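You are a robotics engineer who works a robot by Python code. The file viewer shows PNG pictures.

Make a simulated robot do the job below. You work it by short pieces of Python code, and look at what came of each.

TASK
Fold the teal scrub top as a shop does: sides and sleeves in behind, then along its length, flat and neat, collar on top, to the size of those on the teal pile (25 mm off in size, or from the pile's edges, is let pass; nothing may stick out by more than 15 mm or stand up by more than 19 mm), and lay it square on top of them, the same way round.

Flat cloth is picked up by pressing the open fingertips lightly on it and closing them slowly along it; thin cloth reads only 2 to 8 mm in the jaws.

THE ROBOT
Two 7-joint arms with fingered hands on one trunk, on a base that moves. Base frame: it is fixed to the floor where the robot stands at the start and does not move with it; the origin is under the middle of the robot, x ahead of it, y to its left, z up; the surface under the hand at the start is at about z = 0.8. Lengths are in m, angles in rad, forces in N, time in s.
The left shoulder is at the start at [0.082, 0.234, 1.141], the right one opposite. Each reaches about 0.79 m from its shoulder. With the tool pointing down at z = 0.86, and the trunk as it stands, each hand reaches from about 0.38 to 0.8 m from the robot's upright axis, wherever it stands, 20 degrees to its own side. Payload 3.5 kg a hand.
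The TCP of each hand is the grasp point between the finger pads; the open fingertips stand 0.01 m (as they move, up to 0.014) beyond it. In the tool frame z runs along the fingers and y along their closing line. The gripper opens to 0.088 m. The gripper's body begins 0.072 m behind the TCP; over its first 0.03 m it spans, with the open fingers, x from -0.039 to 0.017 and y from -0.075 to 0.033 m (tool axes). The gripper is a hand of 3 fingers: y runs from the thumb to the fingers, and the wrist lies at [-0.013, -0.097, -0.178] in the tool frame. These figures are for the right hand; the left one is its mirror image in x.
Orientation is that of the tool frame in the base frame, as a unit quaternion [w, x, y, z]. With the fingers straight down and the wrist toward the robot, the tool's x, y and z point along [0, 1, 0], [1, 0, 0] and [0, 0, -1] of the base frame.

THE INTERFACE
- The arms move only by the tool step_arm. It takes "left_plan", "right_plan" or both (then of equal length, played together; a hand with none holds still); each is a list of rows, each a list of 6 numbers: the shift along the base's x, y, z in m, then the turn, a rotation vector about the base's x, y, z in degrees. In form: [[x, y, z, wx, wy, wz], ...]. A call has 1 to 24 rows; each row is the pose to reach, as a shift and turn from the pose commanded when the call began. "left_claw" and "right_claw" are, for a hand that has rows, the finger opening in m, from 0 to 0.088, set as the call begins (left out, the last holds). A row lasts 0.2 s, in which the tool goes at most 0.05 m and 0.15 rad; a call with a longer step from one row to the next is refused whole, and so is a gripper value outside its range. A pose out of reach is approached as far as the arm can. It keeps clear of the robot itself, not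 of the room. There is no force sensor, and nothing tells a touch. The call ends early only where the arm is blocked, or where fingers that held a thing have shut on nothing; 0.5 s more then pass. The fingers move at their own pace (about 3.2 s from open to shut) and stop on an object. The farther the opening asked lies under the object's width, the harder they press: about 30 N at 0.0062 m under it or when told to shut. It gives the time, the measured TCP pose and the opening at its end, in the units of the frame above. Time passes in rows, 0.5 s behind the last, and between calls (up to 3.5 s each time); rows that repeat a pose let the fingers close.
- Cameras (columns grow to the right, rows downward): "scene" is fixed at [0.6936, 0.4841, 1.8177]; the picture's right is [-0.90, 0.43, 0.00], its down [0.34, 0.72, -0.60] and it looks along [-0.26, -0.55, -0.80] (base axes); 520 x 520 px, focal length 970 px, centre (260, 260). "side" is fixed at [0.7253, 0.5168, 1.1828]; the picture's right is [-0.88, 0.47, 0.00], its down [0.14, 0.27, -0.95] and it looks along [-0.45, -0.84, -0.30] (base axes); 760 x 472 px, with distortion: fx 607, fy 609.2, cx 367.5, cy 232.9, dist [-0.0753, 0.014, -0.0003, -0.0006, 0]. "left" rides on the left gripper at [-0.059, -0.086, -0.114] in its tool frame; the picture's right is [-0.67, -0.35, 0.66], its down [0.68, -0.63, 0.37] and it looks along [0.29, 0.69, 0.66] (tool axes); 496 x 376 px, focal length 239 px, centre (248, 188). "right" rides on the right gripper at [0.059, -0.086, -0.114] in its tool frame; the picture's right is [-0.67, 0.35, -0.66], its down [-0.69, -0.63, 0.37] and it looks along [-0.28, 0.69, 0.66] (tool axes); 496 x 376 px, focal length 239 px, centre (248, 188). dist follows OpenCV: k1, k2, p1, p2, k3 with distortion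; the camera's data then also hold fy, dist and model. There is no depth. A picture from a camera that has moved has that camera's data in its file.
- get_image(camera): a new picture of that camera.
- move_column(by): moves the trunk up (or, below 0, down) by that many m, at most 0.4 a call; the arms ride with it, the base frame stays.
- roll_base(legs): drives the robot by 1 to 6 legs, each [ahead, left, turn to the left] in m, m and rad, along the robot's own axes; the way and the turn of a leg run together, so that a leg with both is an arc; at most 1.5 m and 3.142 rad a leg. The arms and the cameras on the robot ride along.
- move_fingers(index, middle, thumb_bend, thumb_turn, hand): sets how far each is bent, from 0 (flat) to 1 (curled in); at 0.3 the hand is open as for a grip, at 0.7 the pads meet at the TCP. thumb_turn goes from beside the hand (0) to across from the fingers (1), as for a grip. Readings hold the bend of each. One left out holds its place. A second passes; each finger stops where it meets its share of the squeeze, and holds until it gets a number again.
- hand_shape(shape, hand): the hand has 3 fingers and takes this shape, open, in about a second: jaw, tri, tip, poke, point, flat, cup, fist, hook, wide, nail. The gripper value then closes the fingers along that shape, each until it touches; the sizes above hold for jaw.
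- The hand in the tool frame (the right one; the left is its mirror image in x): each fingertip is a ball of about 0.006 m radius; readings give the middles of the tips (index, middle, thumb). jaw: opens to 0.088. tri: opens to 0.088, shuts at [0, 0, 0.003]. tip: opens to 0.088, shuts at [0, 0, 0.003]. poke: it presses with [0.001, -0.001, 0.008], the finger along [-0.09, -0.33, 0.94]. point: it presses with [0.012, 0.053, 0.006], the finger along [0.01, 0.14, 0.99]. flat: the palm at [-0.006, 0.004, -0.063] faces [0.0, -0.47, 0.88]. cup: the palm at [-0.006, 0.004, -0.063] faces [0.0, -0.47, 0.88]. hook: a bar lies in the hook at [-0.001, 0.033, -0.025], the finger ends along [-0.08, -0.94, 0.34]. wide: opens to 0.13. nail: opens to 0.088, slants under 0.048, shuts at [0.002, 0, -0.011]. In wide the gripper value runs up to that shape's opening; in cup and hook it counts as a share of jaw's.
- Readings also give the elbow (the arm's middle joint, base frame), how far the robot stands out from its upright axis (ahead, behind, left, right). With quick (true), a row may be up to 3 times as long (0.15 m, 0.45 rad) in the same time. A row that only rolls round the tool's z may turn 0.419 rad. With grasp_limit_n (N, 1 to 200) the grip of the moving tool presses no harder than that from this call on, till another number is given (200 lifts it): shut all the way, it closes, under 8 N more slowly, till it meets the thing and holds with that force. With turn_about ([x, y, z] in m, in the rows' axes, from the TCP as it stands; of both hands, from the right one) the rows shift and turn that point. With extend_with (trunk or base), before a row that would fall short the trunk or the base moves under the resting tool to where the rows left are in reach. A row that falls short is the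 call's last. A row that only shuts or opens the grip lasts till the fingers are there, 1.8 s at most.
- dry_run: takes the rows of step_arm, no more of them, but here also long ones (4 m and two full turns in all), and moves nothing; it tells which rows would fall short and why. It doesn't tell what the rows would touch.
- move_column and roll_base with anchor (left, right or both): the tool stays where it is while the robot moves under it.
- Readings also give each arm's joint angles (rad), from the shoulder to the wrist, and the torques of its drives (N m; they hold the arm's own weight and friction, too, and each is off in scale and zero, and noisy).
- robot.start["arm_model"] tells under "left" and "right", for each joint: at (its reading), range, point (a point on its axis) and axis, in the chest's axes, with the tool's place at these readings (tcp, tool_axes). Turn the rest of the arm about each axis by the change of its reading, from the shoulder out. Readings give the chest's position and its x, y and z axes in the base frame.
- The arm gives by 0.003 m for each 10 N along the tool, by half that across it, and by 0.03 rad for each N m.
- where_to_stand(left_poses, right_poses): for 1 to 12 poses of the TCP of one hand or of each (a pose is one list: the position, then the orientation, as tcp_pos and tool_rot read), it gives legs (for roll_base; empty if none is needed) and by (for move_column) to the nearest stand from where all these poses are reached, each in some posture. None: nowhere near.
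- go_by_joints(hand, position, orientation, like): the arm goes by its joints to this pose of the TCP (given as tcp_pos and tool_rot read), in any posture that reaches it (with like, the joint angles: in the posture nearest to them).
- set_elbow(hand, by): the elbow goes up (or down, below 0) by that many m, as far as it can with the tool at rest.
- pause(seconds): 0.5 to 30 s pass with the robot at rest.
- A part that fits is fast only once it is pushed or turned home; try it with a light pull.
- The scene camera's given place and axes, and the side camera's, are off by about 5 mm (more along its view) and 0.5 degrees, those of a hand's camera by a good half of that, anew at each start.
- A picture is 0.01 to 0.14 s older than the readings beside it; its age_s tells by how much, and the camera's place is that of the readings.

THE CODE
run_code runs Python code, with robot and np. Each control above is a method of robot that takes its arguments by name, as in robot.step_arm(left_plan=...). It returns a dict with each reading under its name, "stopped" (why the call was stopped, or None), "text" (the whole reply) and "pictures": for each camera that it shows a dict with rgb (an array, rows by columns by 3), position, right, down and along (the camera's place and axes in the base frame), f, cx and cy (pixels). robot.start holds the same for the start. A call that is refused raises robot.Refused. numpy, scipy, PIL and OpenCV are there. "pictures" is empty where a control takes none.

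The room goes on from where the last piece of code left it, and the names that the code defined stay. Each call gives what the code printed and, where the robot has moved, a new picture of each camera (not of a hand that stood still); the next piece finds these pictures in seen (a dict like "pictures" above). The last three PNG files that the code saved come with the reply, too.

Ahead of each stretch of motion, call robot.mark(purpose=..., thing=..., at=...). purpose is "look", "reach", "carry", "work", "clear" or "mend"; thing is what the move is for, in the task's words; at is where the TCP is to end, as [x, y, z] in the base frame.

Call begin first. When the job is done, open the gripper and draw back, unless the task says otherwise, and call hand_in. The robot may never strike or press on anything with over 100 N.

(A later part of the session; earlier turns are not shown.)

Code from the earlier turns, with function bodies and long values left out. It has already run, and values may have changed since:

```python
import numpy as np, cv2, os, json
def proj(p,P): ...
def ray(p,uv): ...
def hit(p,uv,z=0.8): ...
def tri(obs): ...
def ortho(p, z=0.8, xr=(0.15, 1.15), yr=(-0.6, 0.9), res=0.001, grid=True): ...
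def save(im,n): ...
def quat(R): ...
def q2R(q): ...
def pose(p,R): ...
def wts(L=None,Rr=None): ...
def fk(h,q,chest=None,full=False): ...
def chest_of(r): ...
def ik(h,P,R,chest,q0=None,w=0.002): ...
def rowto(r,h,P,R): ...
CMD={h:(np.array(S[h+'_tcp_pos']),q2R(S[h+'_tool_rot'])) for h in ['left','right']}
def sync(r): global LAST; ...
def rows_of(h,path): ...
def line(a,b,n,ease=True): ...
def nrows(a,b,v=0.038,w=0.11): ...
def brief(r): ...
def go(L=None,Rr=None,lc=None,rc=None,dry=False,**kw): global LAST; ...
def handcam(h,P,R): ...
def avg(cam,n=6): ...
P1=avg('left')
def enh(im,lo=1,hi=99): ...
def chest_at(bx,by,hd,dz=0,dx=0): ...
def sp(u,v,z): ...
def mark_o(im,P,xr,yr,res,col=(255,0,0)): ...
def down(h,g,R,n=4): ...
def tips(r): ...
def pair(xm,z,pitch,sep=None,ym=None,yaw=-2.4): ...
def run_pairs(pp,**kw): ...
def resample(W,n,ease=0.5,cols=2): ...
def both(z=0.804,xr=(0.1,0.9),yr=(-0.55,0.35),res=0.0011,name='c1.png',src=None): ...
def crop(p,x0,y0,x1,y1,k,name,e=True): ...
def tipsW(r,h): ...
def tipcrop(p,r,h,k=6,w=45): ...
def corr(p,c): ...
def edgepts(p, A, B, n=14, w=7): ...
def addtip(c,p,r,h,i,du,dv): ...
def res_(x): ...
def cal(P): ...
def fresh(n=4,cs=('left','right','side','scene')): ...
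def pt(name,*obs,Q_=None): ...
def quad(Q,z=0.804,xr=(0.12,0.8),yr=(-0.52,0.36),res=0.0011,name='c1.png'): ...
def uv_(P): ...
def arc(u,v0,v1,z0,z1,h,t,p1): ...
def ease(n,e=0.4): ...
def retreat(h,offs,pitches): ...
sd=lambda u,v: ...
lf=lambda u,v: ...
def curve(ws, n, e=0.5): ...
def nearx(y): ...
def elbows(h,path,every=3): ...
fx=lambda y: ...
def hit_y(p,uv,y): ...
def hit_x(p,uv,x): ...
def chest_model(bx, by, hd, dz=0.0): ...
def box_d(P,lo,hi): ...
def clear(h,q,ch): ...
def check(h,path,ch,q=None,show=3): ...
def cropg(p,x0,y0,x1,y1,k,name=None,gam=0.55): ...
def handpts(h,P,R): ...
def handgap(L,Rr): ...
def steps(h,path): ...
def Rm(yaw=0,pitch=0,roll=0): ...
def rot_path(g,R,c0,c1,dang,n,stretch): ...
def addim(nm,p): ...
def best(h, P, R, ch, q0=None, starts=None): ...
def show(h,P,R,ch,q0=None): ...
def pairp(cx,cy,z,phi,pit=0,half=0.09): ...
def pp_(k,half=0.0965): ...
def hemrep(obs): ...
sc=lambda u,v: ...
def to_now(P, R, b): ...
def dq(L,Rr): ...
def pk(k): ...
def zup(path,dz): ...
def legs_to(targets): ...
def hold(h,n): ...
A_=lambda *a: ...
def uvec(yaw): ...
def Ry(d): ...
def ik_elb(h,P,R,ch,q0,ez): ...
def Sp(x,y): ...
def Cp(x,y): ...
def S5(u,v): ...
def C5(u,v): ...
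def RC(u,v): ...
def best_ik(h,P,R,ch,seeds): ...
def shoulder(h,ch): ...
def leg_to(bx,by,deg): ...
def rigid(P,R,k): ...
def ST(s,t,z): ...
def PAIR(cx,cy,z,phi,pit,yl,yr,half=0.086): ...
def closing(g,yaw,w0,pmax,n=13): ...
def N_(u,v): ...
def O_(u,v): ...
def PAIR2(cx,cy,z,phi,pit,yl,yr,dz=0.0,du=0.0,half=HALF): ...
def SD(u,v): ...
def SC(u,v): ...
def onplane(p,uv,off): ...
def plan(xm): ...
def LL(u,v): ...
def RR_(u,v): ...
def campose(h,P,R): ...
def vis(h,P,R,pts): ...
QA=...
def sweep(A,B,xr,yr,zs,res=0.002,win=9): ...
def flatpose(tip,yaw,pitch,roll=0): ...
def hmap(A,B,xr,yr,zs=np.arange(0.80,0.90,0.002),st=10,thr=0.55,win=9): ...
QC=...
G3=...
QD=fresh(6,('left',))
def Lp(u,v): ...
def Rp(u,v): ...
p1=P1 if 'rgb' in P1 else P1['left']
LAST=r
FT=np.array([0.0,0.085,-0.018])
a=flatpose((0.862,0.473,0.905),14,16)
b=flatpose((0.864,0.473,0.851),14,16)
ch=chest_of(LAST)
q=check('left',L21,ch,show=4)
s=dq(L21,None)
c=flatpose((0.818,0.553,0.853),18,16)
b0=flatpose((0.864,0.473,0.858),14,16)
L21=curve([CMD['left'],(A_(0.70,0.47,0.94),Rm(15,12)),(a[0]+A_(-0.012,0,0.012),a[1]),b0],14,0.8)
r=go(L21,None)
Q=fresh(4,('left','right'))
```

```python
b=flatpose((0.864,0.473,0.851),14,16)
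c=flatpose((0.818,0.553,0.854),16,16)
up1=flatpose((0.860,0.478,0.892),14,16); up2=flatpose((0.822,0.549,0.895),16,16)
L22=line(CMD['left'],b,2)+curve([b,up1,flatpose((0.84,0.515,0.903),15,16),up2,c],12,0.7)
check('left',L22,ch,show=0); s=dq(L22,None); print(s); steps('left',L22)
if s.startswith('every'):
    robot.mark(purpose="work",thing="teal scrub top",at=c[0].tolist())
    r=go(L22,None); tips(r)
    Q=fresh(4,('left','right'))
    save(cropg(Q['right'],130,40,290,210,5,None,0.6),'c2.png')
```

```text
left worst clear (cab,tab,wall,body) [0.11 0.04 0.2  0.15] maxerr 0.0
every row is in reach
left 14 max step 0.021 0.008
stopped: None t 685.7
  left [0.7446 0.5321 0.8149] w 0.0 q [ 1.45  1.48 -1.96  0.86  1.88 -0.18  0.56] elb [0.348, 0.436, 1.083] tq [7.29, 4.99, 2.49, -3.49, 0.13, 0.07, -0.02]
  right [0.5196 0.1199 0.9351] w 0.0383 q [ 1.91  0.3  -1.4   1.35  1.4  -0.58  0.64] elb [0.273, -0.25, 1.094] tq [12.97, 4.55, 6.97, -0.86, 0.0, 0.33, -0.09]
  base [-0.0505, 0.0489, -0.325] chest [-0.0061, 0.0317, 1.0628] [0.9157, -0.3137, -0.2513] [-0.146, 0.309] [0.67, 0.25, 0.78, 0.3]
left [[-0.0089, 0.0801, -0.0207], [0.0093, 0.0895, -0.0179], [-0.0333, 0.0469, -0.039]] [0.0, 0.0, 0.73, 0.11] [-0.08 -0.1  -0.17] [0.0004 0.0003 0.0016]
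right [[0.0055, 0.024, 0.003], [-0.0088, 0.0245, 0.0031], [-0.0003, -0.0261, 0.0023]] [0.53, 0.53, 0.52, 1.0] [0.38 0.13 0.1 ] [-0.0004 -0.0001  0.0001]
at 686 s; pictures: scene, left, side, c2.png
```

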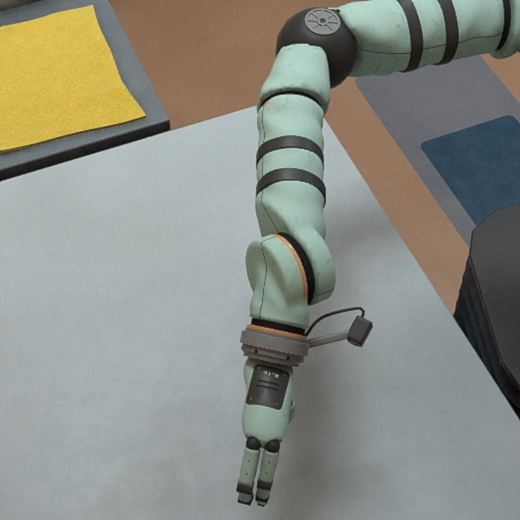

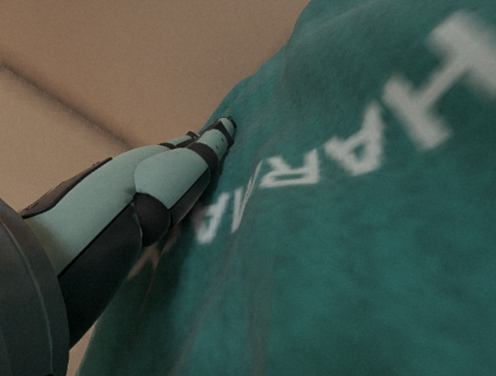

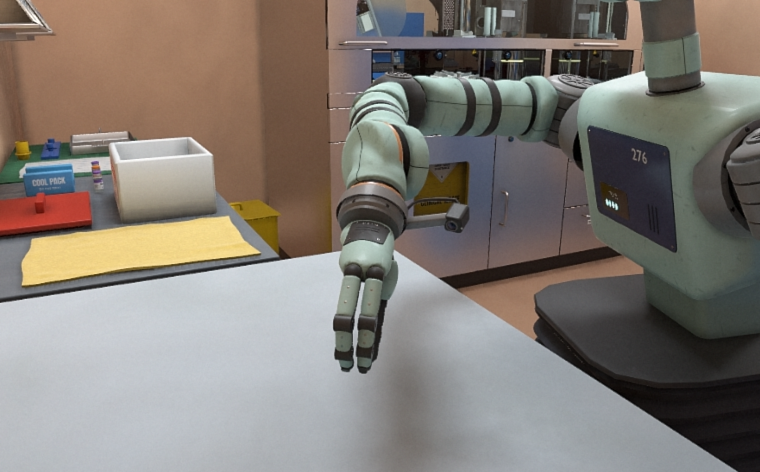

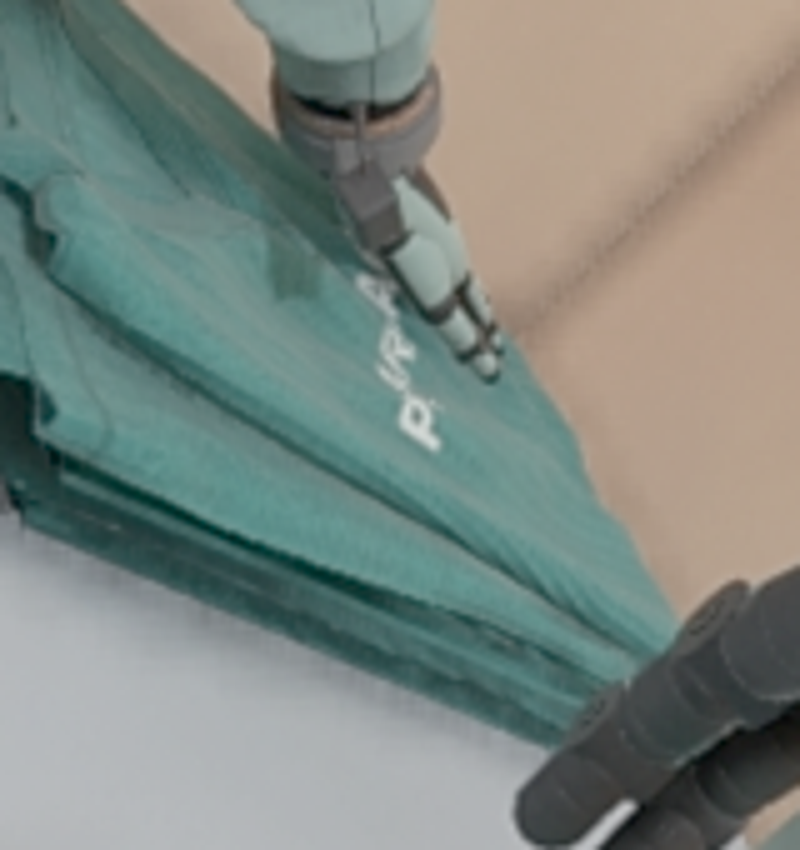

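```python
P,R=CMD['left']
V1=(A_(0.63,0.53,0.97),Rm(10,4)); V2=(A_(0.55,0.42,0.97),Rm(22,0))
L23=curve([(P,R),(P+A_(-0.003,0,0.04),R),(A_(0.70,0.532,0.93),Rm(13,10)),V1],9,0.5)
q=check('left',L23,ch,show=0); s=dq(L23,None); print(s); steps('left',L23)
L24=curve([V1,V2],6,0.5); q=check('left',L24,ch,q,show=2)
check('left',curve([V2,flatpose((0.575,0.405,0.853),15,0),flatpose((0.555,0.39,0.853),15,0)],6),ch,q,show=2)
print(vis('left',*V1,G3).reshape(7,6).astype(int)[::-1,::-1],vis('left',*V2,G3).reshape(7,6).astype(int)[::-1,::-1],sep='\n')
```

```text
left worst clear (cab,tab,wall,body) [0.11 0.05 0.19 0.16] maxerr 0.0
every row is in reach
left 9 max step 0.03 0.04
   left [0.62 0.52 0.97] err 0.0 0.0 elb [0.23 0.51 1.15] clr [0.11 0.19 0.2  0.17] q [ 1.9  2.  -1.8  1.4  1.9 -1.   0.7]
   left [0.59 0.48 0.97] err 0.0 0.0 elb [0.21 0.51 1.15] clr [0.11 0.19 0.21 0.17] q [ 1.9  2.1 -1.7  1.7  1.7 -1.1  1. ]
   left [0.56 0.43 0.97] err 0.0 0.0 elb [0.2  0.52 1.15] clr [0.11 0.19 0.2  0.17] q [ 1.9  2.1 -1.6  1.9  1.7 -1.3  1.3]
   left [0.55 0.42 0.97] err 0.0 0.0 elb [0.19 0.52 1.15] clr [0.11 0.19 0.2  0.17] q [ 1.9  2.1 -1.6  2.   1.7 -1.4  1.4]
left worst clear (cab,tab,wall,body) [0.11 0.19 0.2  0.17] maxerr 0.0
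   left [0.55 0.42 0.94] err 0.0 0.0 elb [0.2  0.52 1.15] clr [0.11 0.19 0.2  0.17] q [ 1.8  2.1 -1.7  2.   1.6 -1.2  1.4]
   left [0.53 0.41 0.86] err 0.0 0.0 elb [0.2  0.52 1.15] clr [0.11 0.11 0.2  0.17] q [ 1.7  2.1 -1.9  2.1  1.3 -1.   1.6]
   left [0.49 0.38 0.84] err 0.0 0.0 elb [0.19 0.52 1.15] clr [0.11 0.08 0.2  0.17] q [ 1.7  2.1 -1.9  2.3  1.1 -1.   1.7]
   left [0.47 0.37 0.84] err 0.0 0.0 elb [0.18 0.52 1.15] clr [0.11 0.08 0.2  0.17] q [ 1.7  2.2 -1.9  2.3  1.1 -1.   1.8]
left worst clear (cab,tab,wall,body) [0.11 0.08 0.2  0.17] maxerr 0.0
[[1 1 1 1 1 1]
 [0 1 1 1 1 1]
 [0 1 1 1 1 1]
 [0 1 1 1 1 0]
 [1 1 1 1 0 0]
 [0 1 1 0 0 0]
 [0 0 0 0 0 0]]
[[1 1 1 1 1 1]
 [0 1 1 1 1 1]
 [0 0 1 1 1 1]
 [0 0 1 1 1 1]
 [0 0 0 1 1 1]
 [0 0 0 1 1 1]
 [1 1 1 1 1 1]]
at 686 s; pictures: scene, side
```

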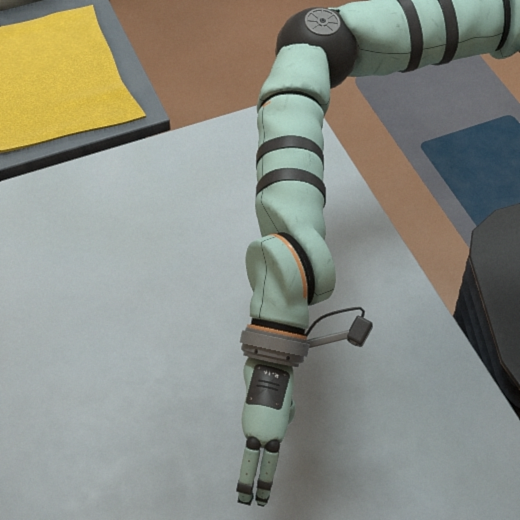

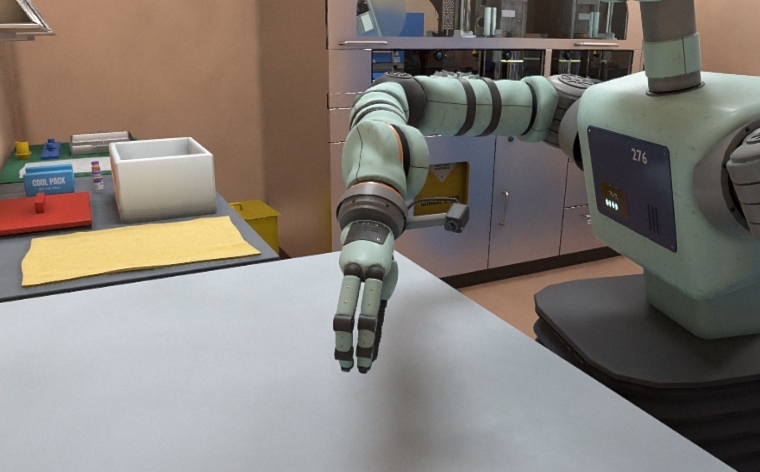

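```python
V1=(A_(0.61,0.535,0.985),Rm(10,3)); V2=(A_(0.54,0.41,0.975),Rm(30,0))
L23=curve([(P,R),(P+A_(-0.003,0,0.04),R),(A_(0.69,0.533,0.935),Rm(13,10)),V1],9,0.5)
q=check('left',L23,ch,show=0); s=dq(L23,None); print(s)
robot.mark(purpose="reach",thing="right shoulder of the teal scrub top",at=[0.49,0.385,0.835])
if s.startswith('every'):
    r=go(L23,None); QF=fresh(6,('left',))
    L24=curve([V1,V2],6,0.4); q=check('left',L24,ch,q,show=0); s=dq(L24,None); print(s)
    if s.startswith('every'):
        r=go(L24,None); Q=fresh(6,('left','right')); QG=Q
        Z,C=hmap(QF['left'],Q['left'],(0.50,0.88),(0.33,0.64),zs=np.arange(0.825,0.90,0.001),thr=0.4)
        save(cropg(Q['left'],170,30,496,376,3,None,0.6),'c1.png')
        save(cropg(Q['right'],30,0,290,210,4,None,0.6),'c2.png')
        save(np.hstack([ortho(QF['left'],0.857,(0.45,0.95),(0.28,0.68),0.0007),ortho(Q['left'],0.857,(0.45,0.95),(0.28,0.68),0.0007)]),'c3.png')
```

```text
left worst clear (cab,tab,wall,body) [0.11 0.06 0.18 0.16] maxerr 0.0
every row is in reach
stopped: None t 688.3
  left [0.6108 0.5344 0.9858] w 0.0 q [ 1.97  2.07 -1.78  1.4   1.94 -1.05  0.55] elb [0.212, 0.51, 1.15] tq [3.25, -0.43, 5.62, -1.88, 0.14, 0.25, 0.02]
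  right [0.5197 0.1202 0.9349] w 0.0383 q [ 1.92  0.3  -1.4   1.35  1.41 -0.58  0.65] elb [0.274, -0.25, 1.093] tq [13.2, 5.1, 6.92, -0.86, -0.03, 0.32, -0.1]
  base [-0.0505, 0.0489, -0.325] chest [-0.0057, 0.0321, 1.0611] [0.9151, -0.3136, -0.2533] [-0.146, 0.309] [0.55, 0.25, 0.74, 0.3]
left worst clear (cab,tab,wall,body) [0.11 0.19 0.2  0.17] maxerr 0.0
every row is in reach
stopped: None t 690.0
  left [0.5413 0.4099 0.9754] w 0.0 q [ 1.94  2.12 -1.64  2.02  1.69 -1.55  1.68] elb [0.196, 0.514, 1.152] tq [3.92, 0.2, 5.46, -1.86, -0.07, 0.04, 0.0]
  right [0.5199 0.1201 0.9348] w 0.0383 q [ 1.92  0.3  -1.4   1.35  1.41 -0.58  0.64] elb [0.273, -0.25, 1.093] tq [13.84, 4.62, 6.95, -0.51, -0.14, 0.27, -0.02]
  base [-0.0505, 0.0489, -0.325] chest [-0.0059, 0.0317, 1.0617] [0.9153, -0.3136, -0.2526] [-0.146, 0.309] [0.55, 0.25, 0.62, 0.3]
y      63   61   59   57   55   53   51   49   47   45   43   41   39   37   35
0.87   69   59   55   52   53   54   55   51   48   52   54   52   52   51   57
0.85   97   73   59   59   59   59   60   69   52   55   59   59   59   59   42
0.83    .    .    .    .   62   63   63   72   57   60   60   59   61   67   42
0.81    .   29   97    .    .   78   68   86   60   61   58   55   78   78   25
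0.79   34   35    .    .    .    .   64   59   58   65   59   55   56    .   25
0.77    .    .    .    .   47   44   37   57   58   66   64   55   55   57   57
0.75    .   52    .   25   65   67   66   58   57   48   66   59   56   57   58
0.73    .   53    .   67   66   66   67   59   60   57   66   63   58   57   59
0.71   95   55   57   66   65   65   57   58   56   56   65   62   59   56   59
0.69   54   57   59   66   64   64   57   58   56   55   62   61   59   97    .
0.67   57   59   60   65   62   63   62   65   69   55   58   60   58   58    .
0.65   59   59   60   61    .   63   53   69   71   73   57   58    .   25    .
0.63   60   60   61   61    .    .   49    .   72   72    .    .    .    .    .
0.61   63   63   63   60   61   49   47    .   68   68    .    .    .    .    .
0.59   65   66   66   61    .   45   45   30   62   60    .    .    .    .    .
0.57    .   67   67    .   63   44   36   39    .    .    .    .    .    .    .
0.55    .    .    .    .    .    .    .   25    .    .    .    .    .    .    .
0.53    .    .    .    .    .    .    .    .    .    .    .    .    .    .    .
0.51    .    .    .    .    .    .    .    .    .    .    .    .    .    .    .
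at 690 s; pictures: scene, left, side, c1.png, c2.png, c3.png
```

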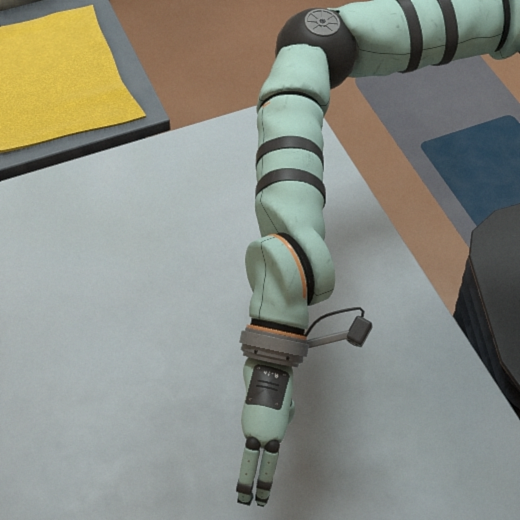

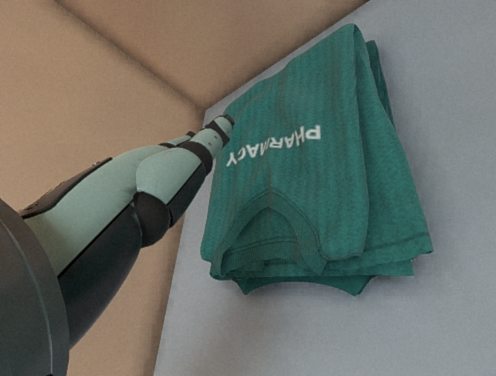

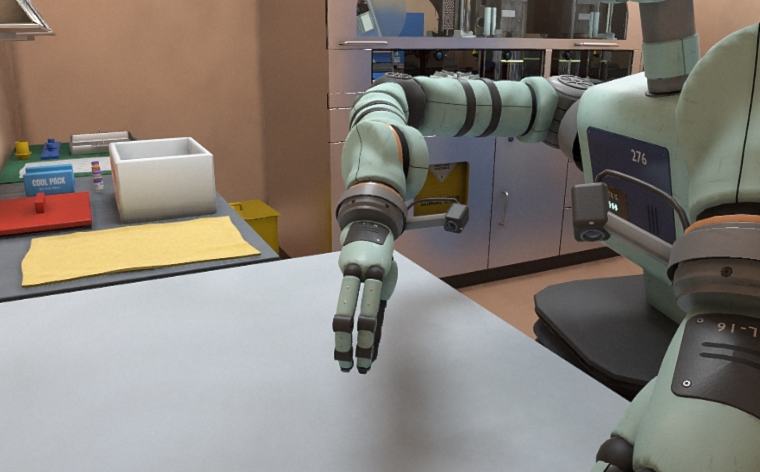

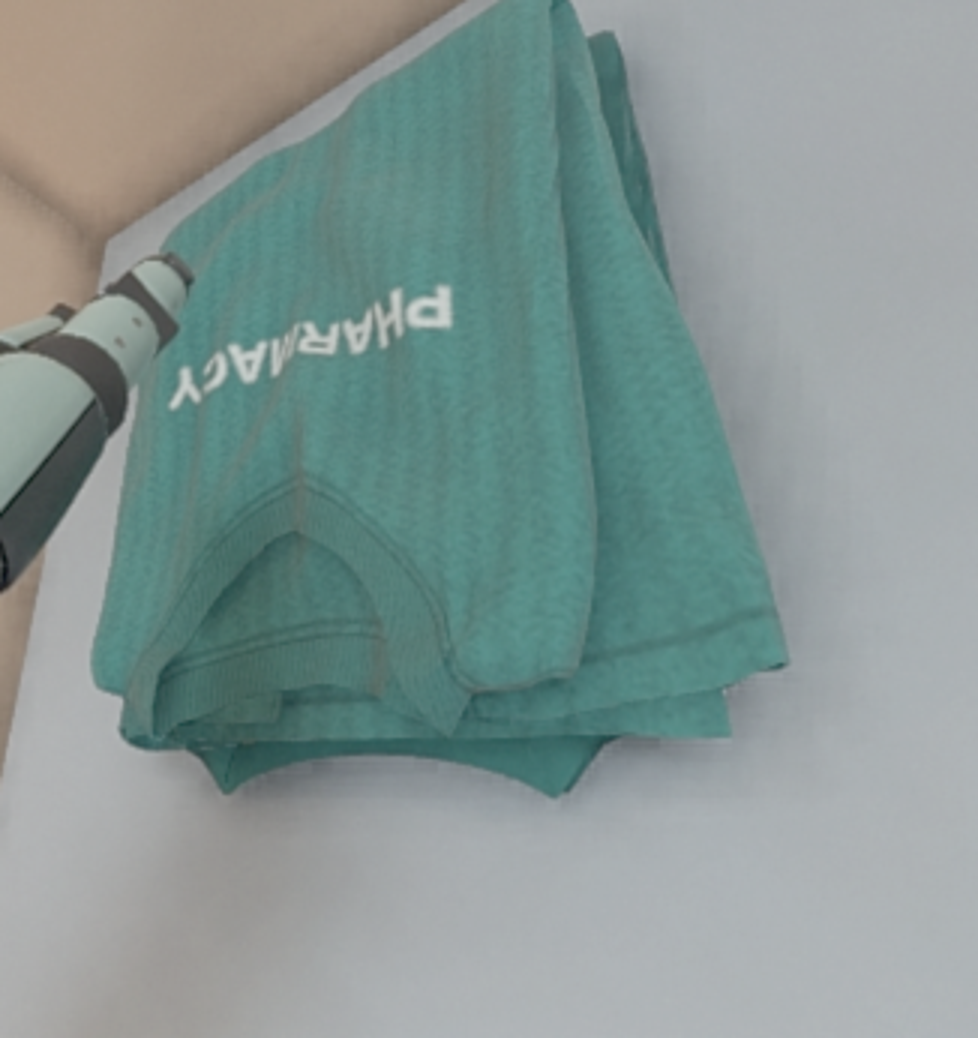

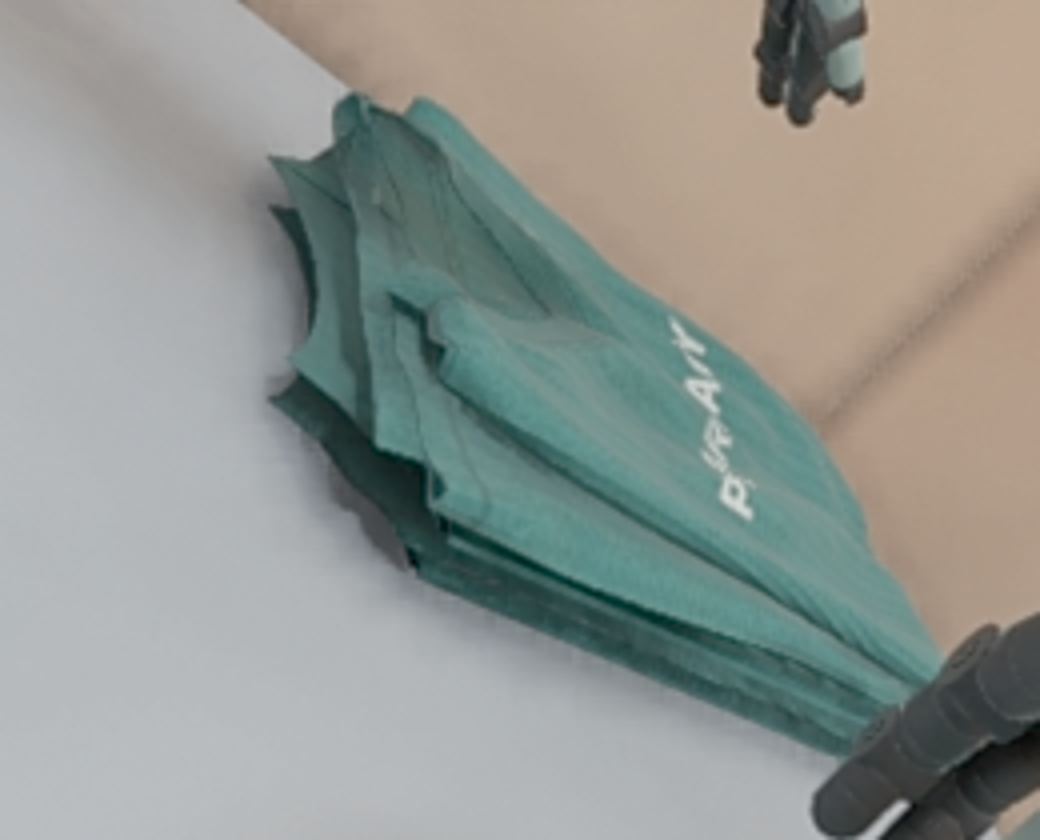

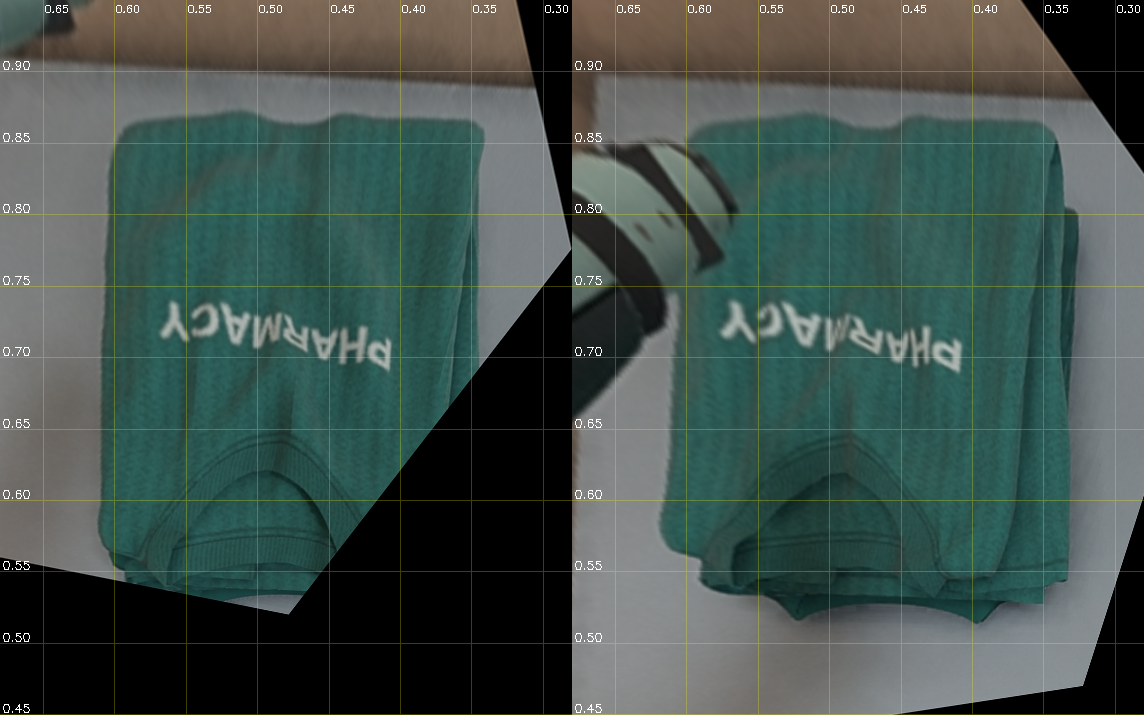

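```python
a=flatpose((0.582,0.407,0.90),28,0); b=flatpose((0.582,0.407,0.854),28,0)
L25=curve([CMD['left'],(a[0]+A_(0.006,0.005,0.015),a[1]),b],9,0.8)
q=check('left',L25,ch,show=4); s=dq(L25,None); print(s); steps('left',L25)
if s.startswith('every'):
    r=go(L25,None); tips(r)
    Q=fresh(4,('left','right')); QH=Q
    save(cropg(Q['left'],100,0,496,376,2,None,0.6),'c1.png')
    save(cropg(Q['right'],30,0,290,210,4,None,0.6),'c2.png')
```

```text
left [0.54 0.41 0.97] err 0.0 0.0 elb [0.2  0.52 1.15] clr [0.11 0.19 0.2  0.17] q [ 1.9  2.1 -1.7  2.   1.7 -1.5  1.7]
   left [0.51 0.37 0.9 ] err 0.0 0.0 elb [0.21 0.51 1.15] clr [0.11 0.15 0.21 0.17] q [ 1.8  2.1 -1.8  2.2  1.4 -1.4  1.9]
   left [0.51 0.37 0.84] err 0.0 0.0 elb [0.23 0.51 1.15] clr [0.11 0.08 0.21 0.17] q [ 1.7  2.  -1.9  2.2  1.2 -1.3  2.1]
left worst clear (cab,tab,wall,body) [0.11 0.08 0.2  0.17] maxerr 0.0
every row is in reach
left 9 max step 0.023 0.009
stopped: None t 692.3
  left [0.5077 0.3668 0.8368] w 0.0 q [ 1.67  2.01 -1.83  2.24  1.19 -1.25  2.08] elb [0.225, 0.505, 1.15] tq [3.4, 2.51, 4.21, -0.69, 0.1, -0.08, 0.0]
  right [0.5197 0.12   0.9348] w 0.0383 q [ 1.92  0.3  -1.4   1.34  1.41 -0.58  0.64] elb [0.273, -0.25, 1.093] tq [13.27, 4.45, 6.94, -0.77, -0.05, 0.3, -0.07]
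  base [-0.0505, 0.0489, -0.325] chest [-0.0062, 0.0316, 1.0618] [0.9154, -0.3136, -0.2524] [-0.146, 0.309] [0.55, 0.25, 0.6, 0.3]
left [[-0.0089, 0.0801, -0.0207], [0.0088, 0.0897, -0.0167], [-0.0336, 0.0479, -0.04]] [0.0, 0.0, 0.32, 0.0] [ 0.14 -0.22  0.15] [ 0.0008 -0.0003  0.0008]
right [[0.0055, 0.024, 0.003], [-0.0088, 0.0245, 0.0031], [-0.0003, -0.0261, 0.0023]] [0.53, 0.53, 0.52, 1.0] [0.38 0.13 0.1 ] [-0.0003  0.     -0.0002]
at 692 s; pictures: scene, left, side, c1.png, c2.png
```

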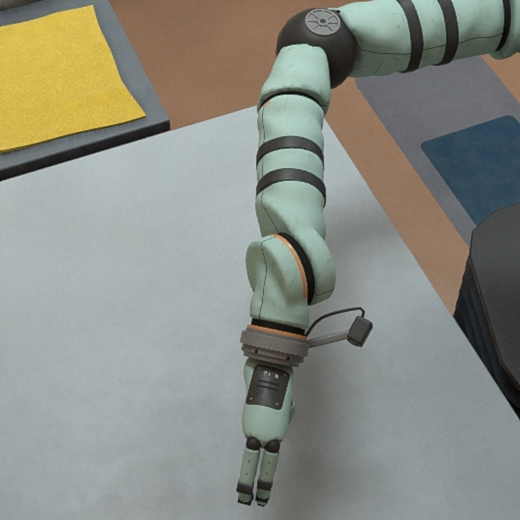

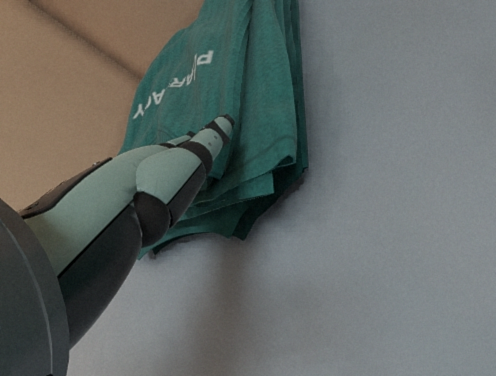

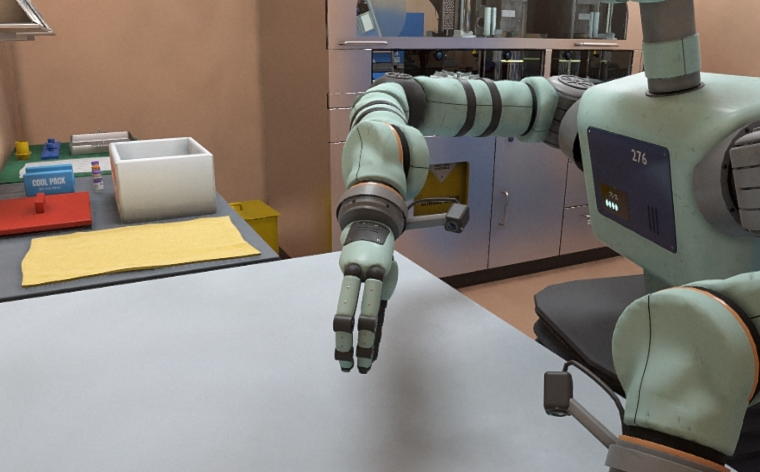

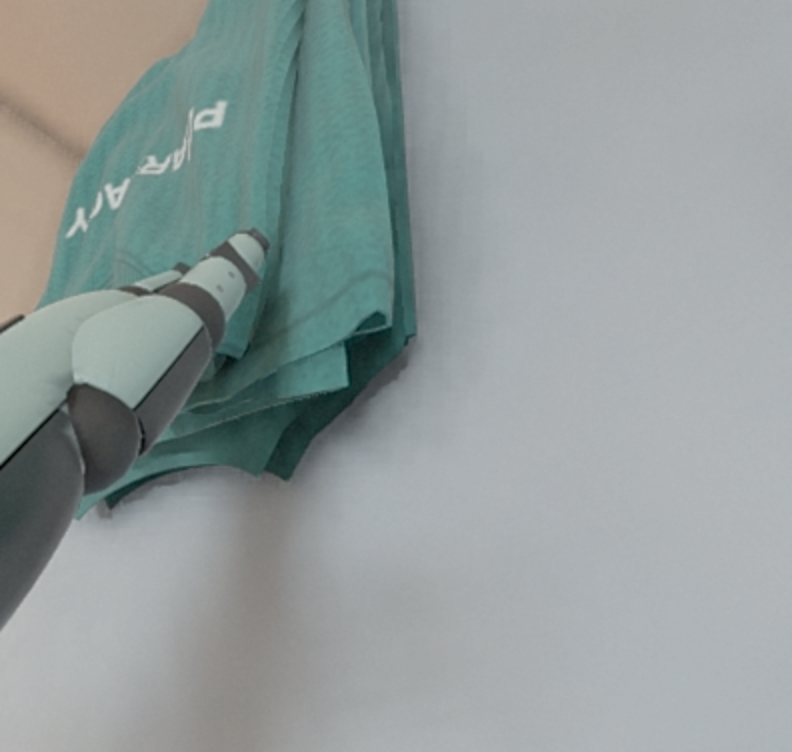

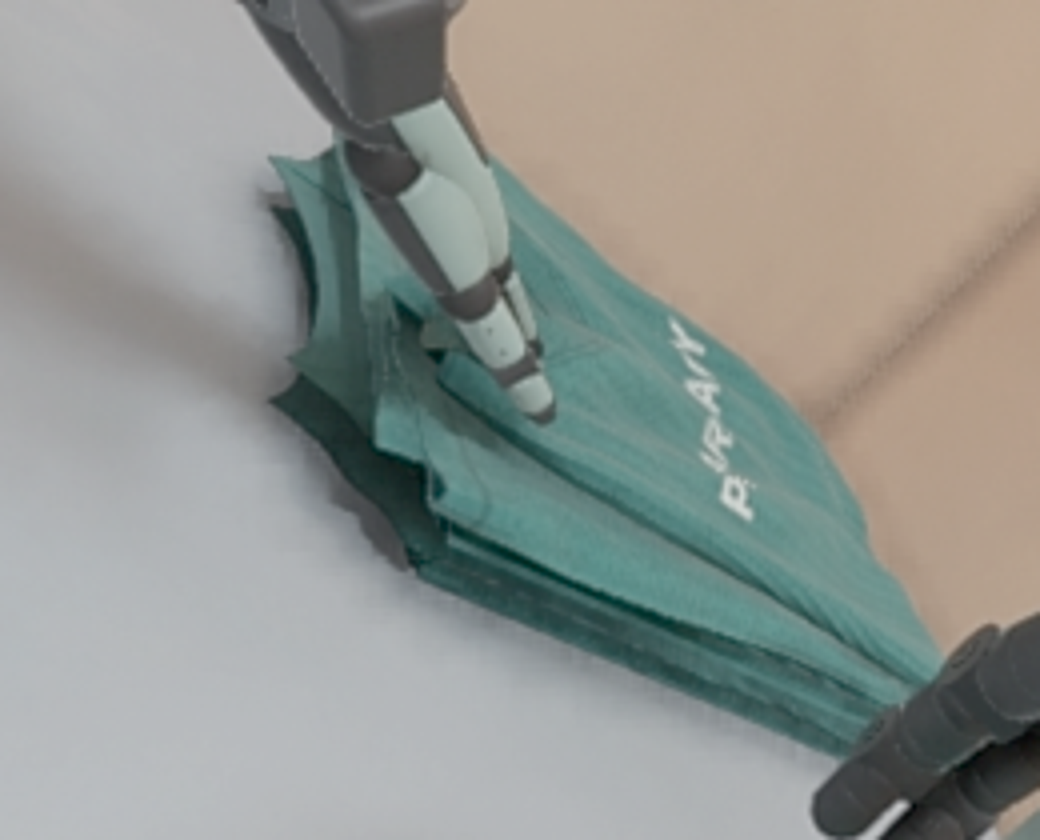

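```python
P,R=CMD['left']
robot.mark(purpose="work",thing="right shoulder of the teal scrub top",at=(P+A_(-0.012,-0.028,-0.001)).tolist())
r=go(line((P,R),(P+A_(-0.007,-0.015,-0.001),R),4),None); tips(r)
Q=fresh(4,('left','right'))
save(cropg(Q['left'],100,0,496,376,2,None,0.6),'c1.png')
save(cropg(Q['right'],30,0,290,210,4,None,0.6),'c2.png')
```

```text
stopped: None t 693.9
  left [0.5008 0.3516 0.8358] w 0.0805 q [ 1.67  1.99 -1.82  2.29  1.19 -1.31  2.15] elb [0.232, 0.503, 1.149] tq [3.82, 2.14, 3.93, 0.09, 0.16, 0.04, 0.0]
  right [0.5196 0.12   0.9349] w 0.0383 q [ 1.92  0.3  -1.4   1.34  1.41 -0.58  0.64] elb [0.273, -0.25, 1.093] tq [13.23, 4.42, 6.88, -0.78, -0.05, 0.3, -0.06]
  base [-0.0505, 0.0489, -0.325] chest [-0.0063, 0.0316, 1.0618] [0.9154, -0.3136, -0.2523] [-0.146, 0.309] [0.55, 0.25, 0.6, 0.3]
left [[-0.0103, 0.0815, -0.0208], [0.0098, 0.0893, -0.0165], [-0.0336, 0.0479, -0.04]] [0.0, 0.0, 0.32, 0.0] [ 0.18 -0.37  0.25] [ 0.0009 -0.0005  0.0008]
right [[0.0055, 0.024, 0.003], [-0.0088, 0.0245, 0.0031], [-0.0003, -0.0261, 0.0023]] [0.53, 0.53, 0.52, 1.0] [0.38 0.13 0.1 ] [-0.0004  0.     -0.0001]
at 694 s; pictures: scene, left, side, c1.png, c2.png
```

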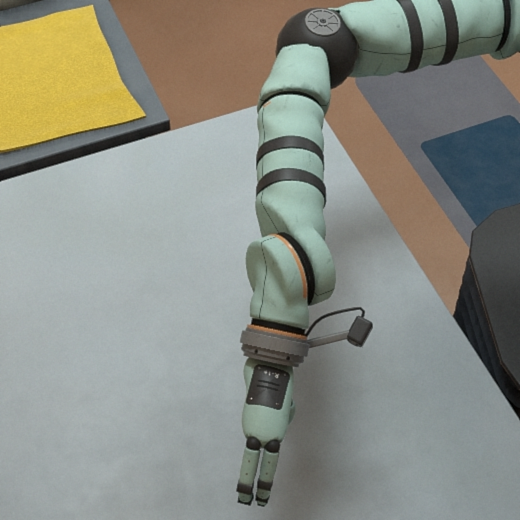

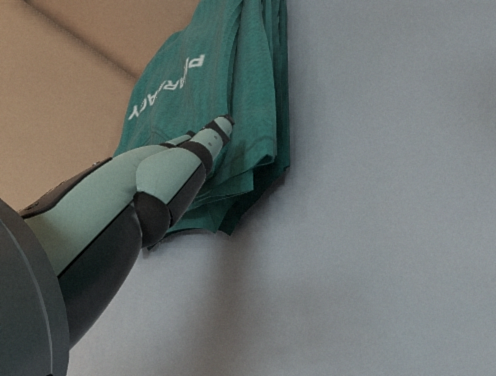

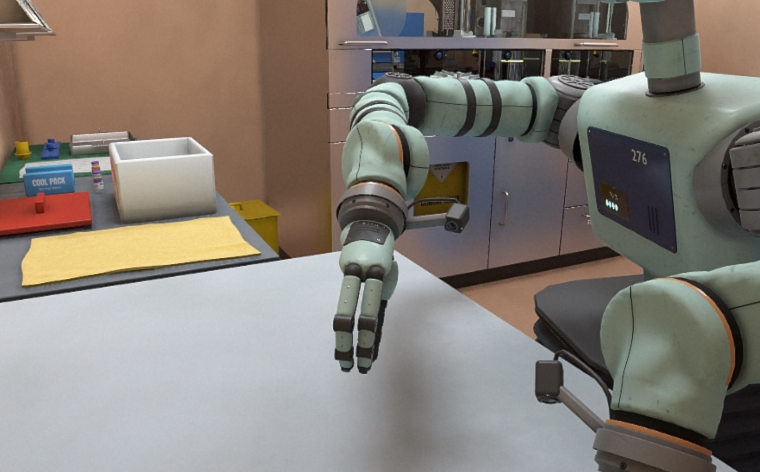

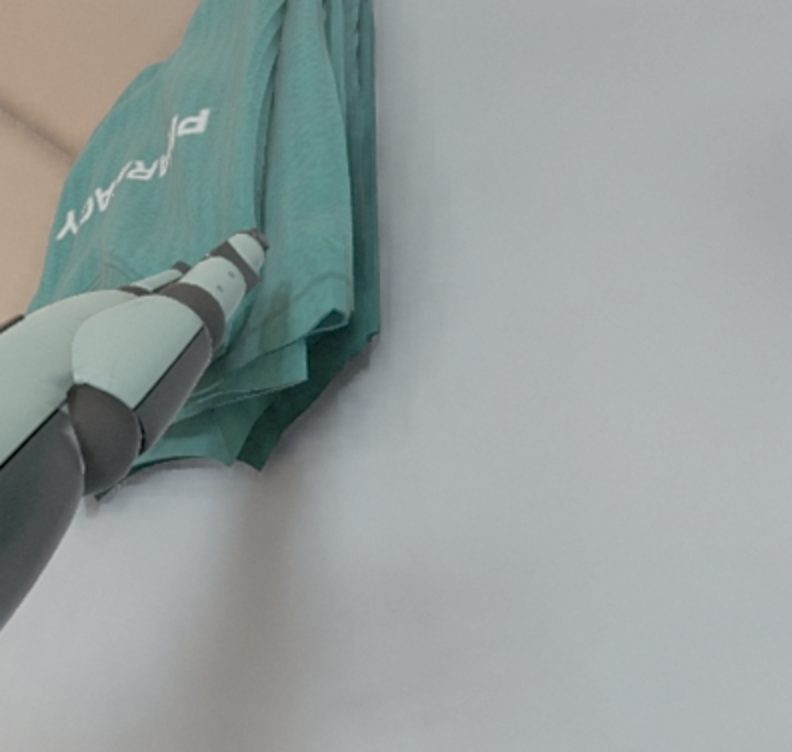

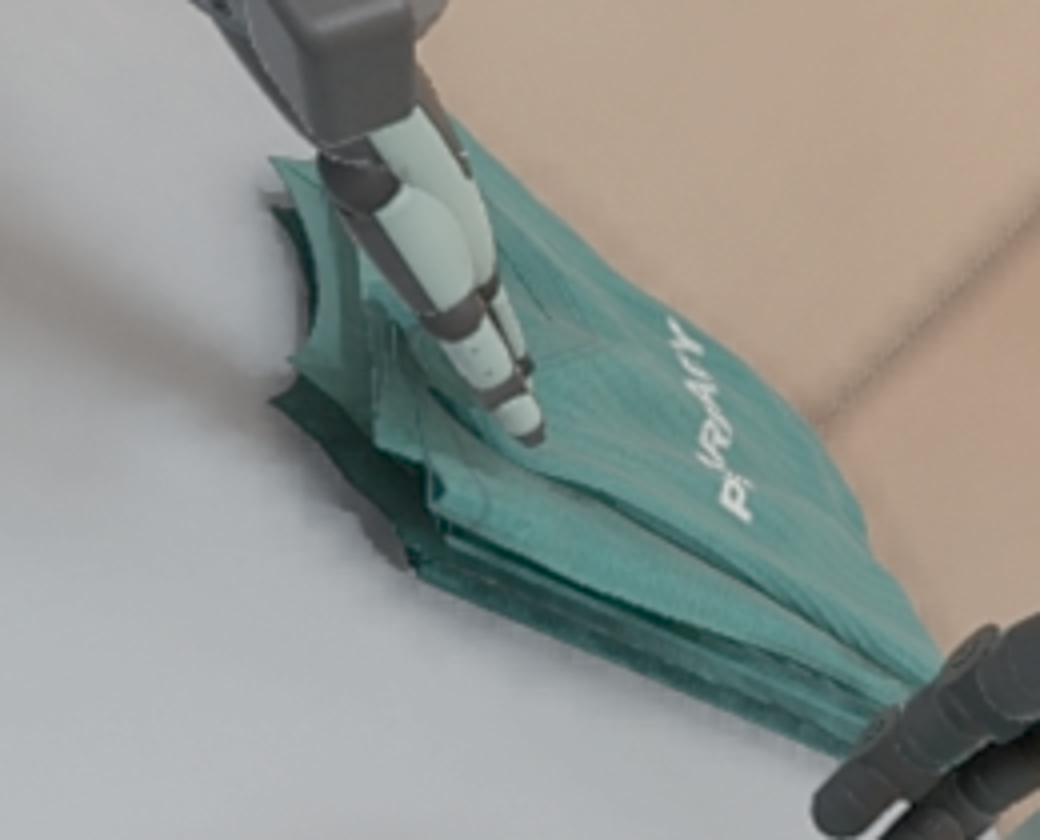

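```python
P,R=CMD['left']
P2=P+A_(-0.009,-0.017,-0.0005)
V3=(A_(0.52,0.41,0.965),Rm(26,0))
L26=line((P,R),(P2,R),4)+curve([(P2,R),(P2+A_(0,0,0.04),R),V3],7,0.5)
q=check('left',L26,ch,show=0); s=dq(L26,None); print(s); steps('left',L26)
if s.startswith('every'):
    r=go(L26,None); tips(r)
    Q=fresh(6,('left','right')); QI=Q
    save(cropg(Q['left'],170,0,496,346,3,None,0.6),'c1.png')
    save(cropg(Q['right'],30,0,290,210,4,None,0.6),'c2.png')
    save(np.hstack([ortho(QG['left'],0.857,(0.45,0.95),(0.28,0.68),0.0007),ortho(Q['left'],0.857,(0.45,0.95),(0.28,0.68),0.0007)]),'c3.png')
```

```text
left worst clear (cab,tab,wall,body) [0.11 0.08 0.2  0.17] maxerr 0.0
every row is in reach
left 11 max step 0.029 0.008
stopped: None t 696.6
  left [0.5204 0.4099 0.9657] w 0.0805 q [ 1.93  2.2  -1.65  2.11  1.67 -1.48  1.6 ] elb [0.173, 0.519, 1.149] tq [2.28, -0.07, 5.46, -1.74, -0.16, 0.05, 0.03]
  right [0.5198 0.1201 0.9347] w 0.0383 q [ 1.92  0.3  -1.4   1.34  1.41 -0.58  0.64] elb [0.273, -0.25, 1.094] tq [13.62, 5.36, 7.04, -0.34, -0.1, 0.28, -0.02]
  base [-0.0505, 0.0489, -0.325] chest [-0.0062, 0.032, 1.0621] [0.9155, -0.3137, -0.252] [-0.146, 0.309] [0.55, 0.25, 0.61, 0.3]
left [[-0.01, 0.0804, -0.0209], [0.0098, 0.0892, -0.0162], [-0.0336, 0.0479, -0.04]] [0.0, 0.0, 0.32, 0.0] [ 0.    0.   -0.11] [ 0.0004 -0.0001  0.0007]
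right [[0.0055, 0.024, 0.003], [-0.0088, 0.0245, 0.0031], [-0.0003, -0.0261, 0.0023]] [0.53, 0.53, 0.52, 1.0] [0.38 0.13 0.1 ] [-0.0002  0.0001 -0.0003]
at 697 s; pictures: scene, left, side, c1.png, c2.png, c3.png
```

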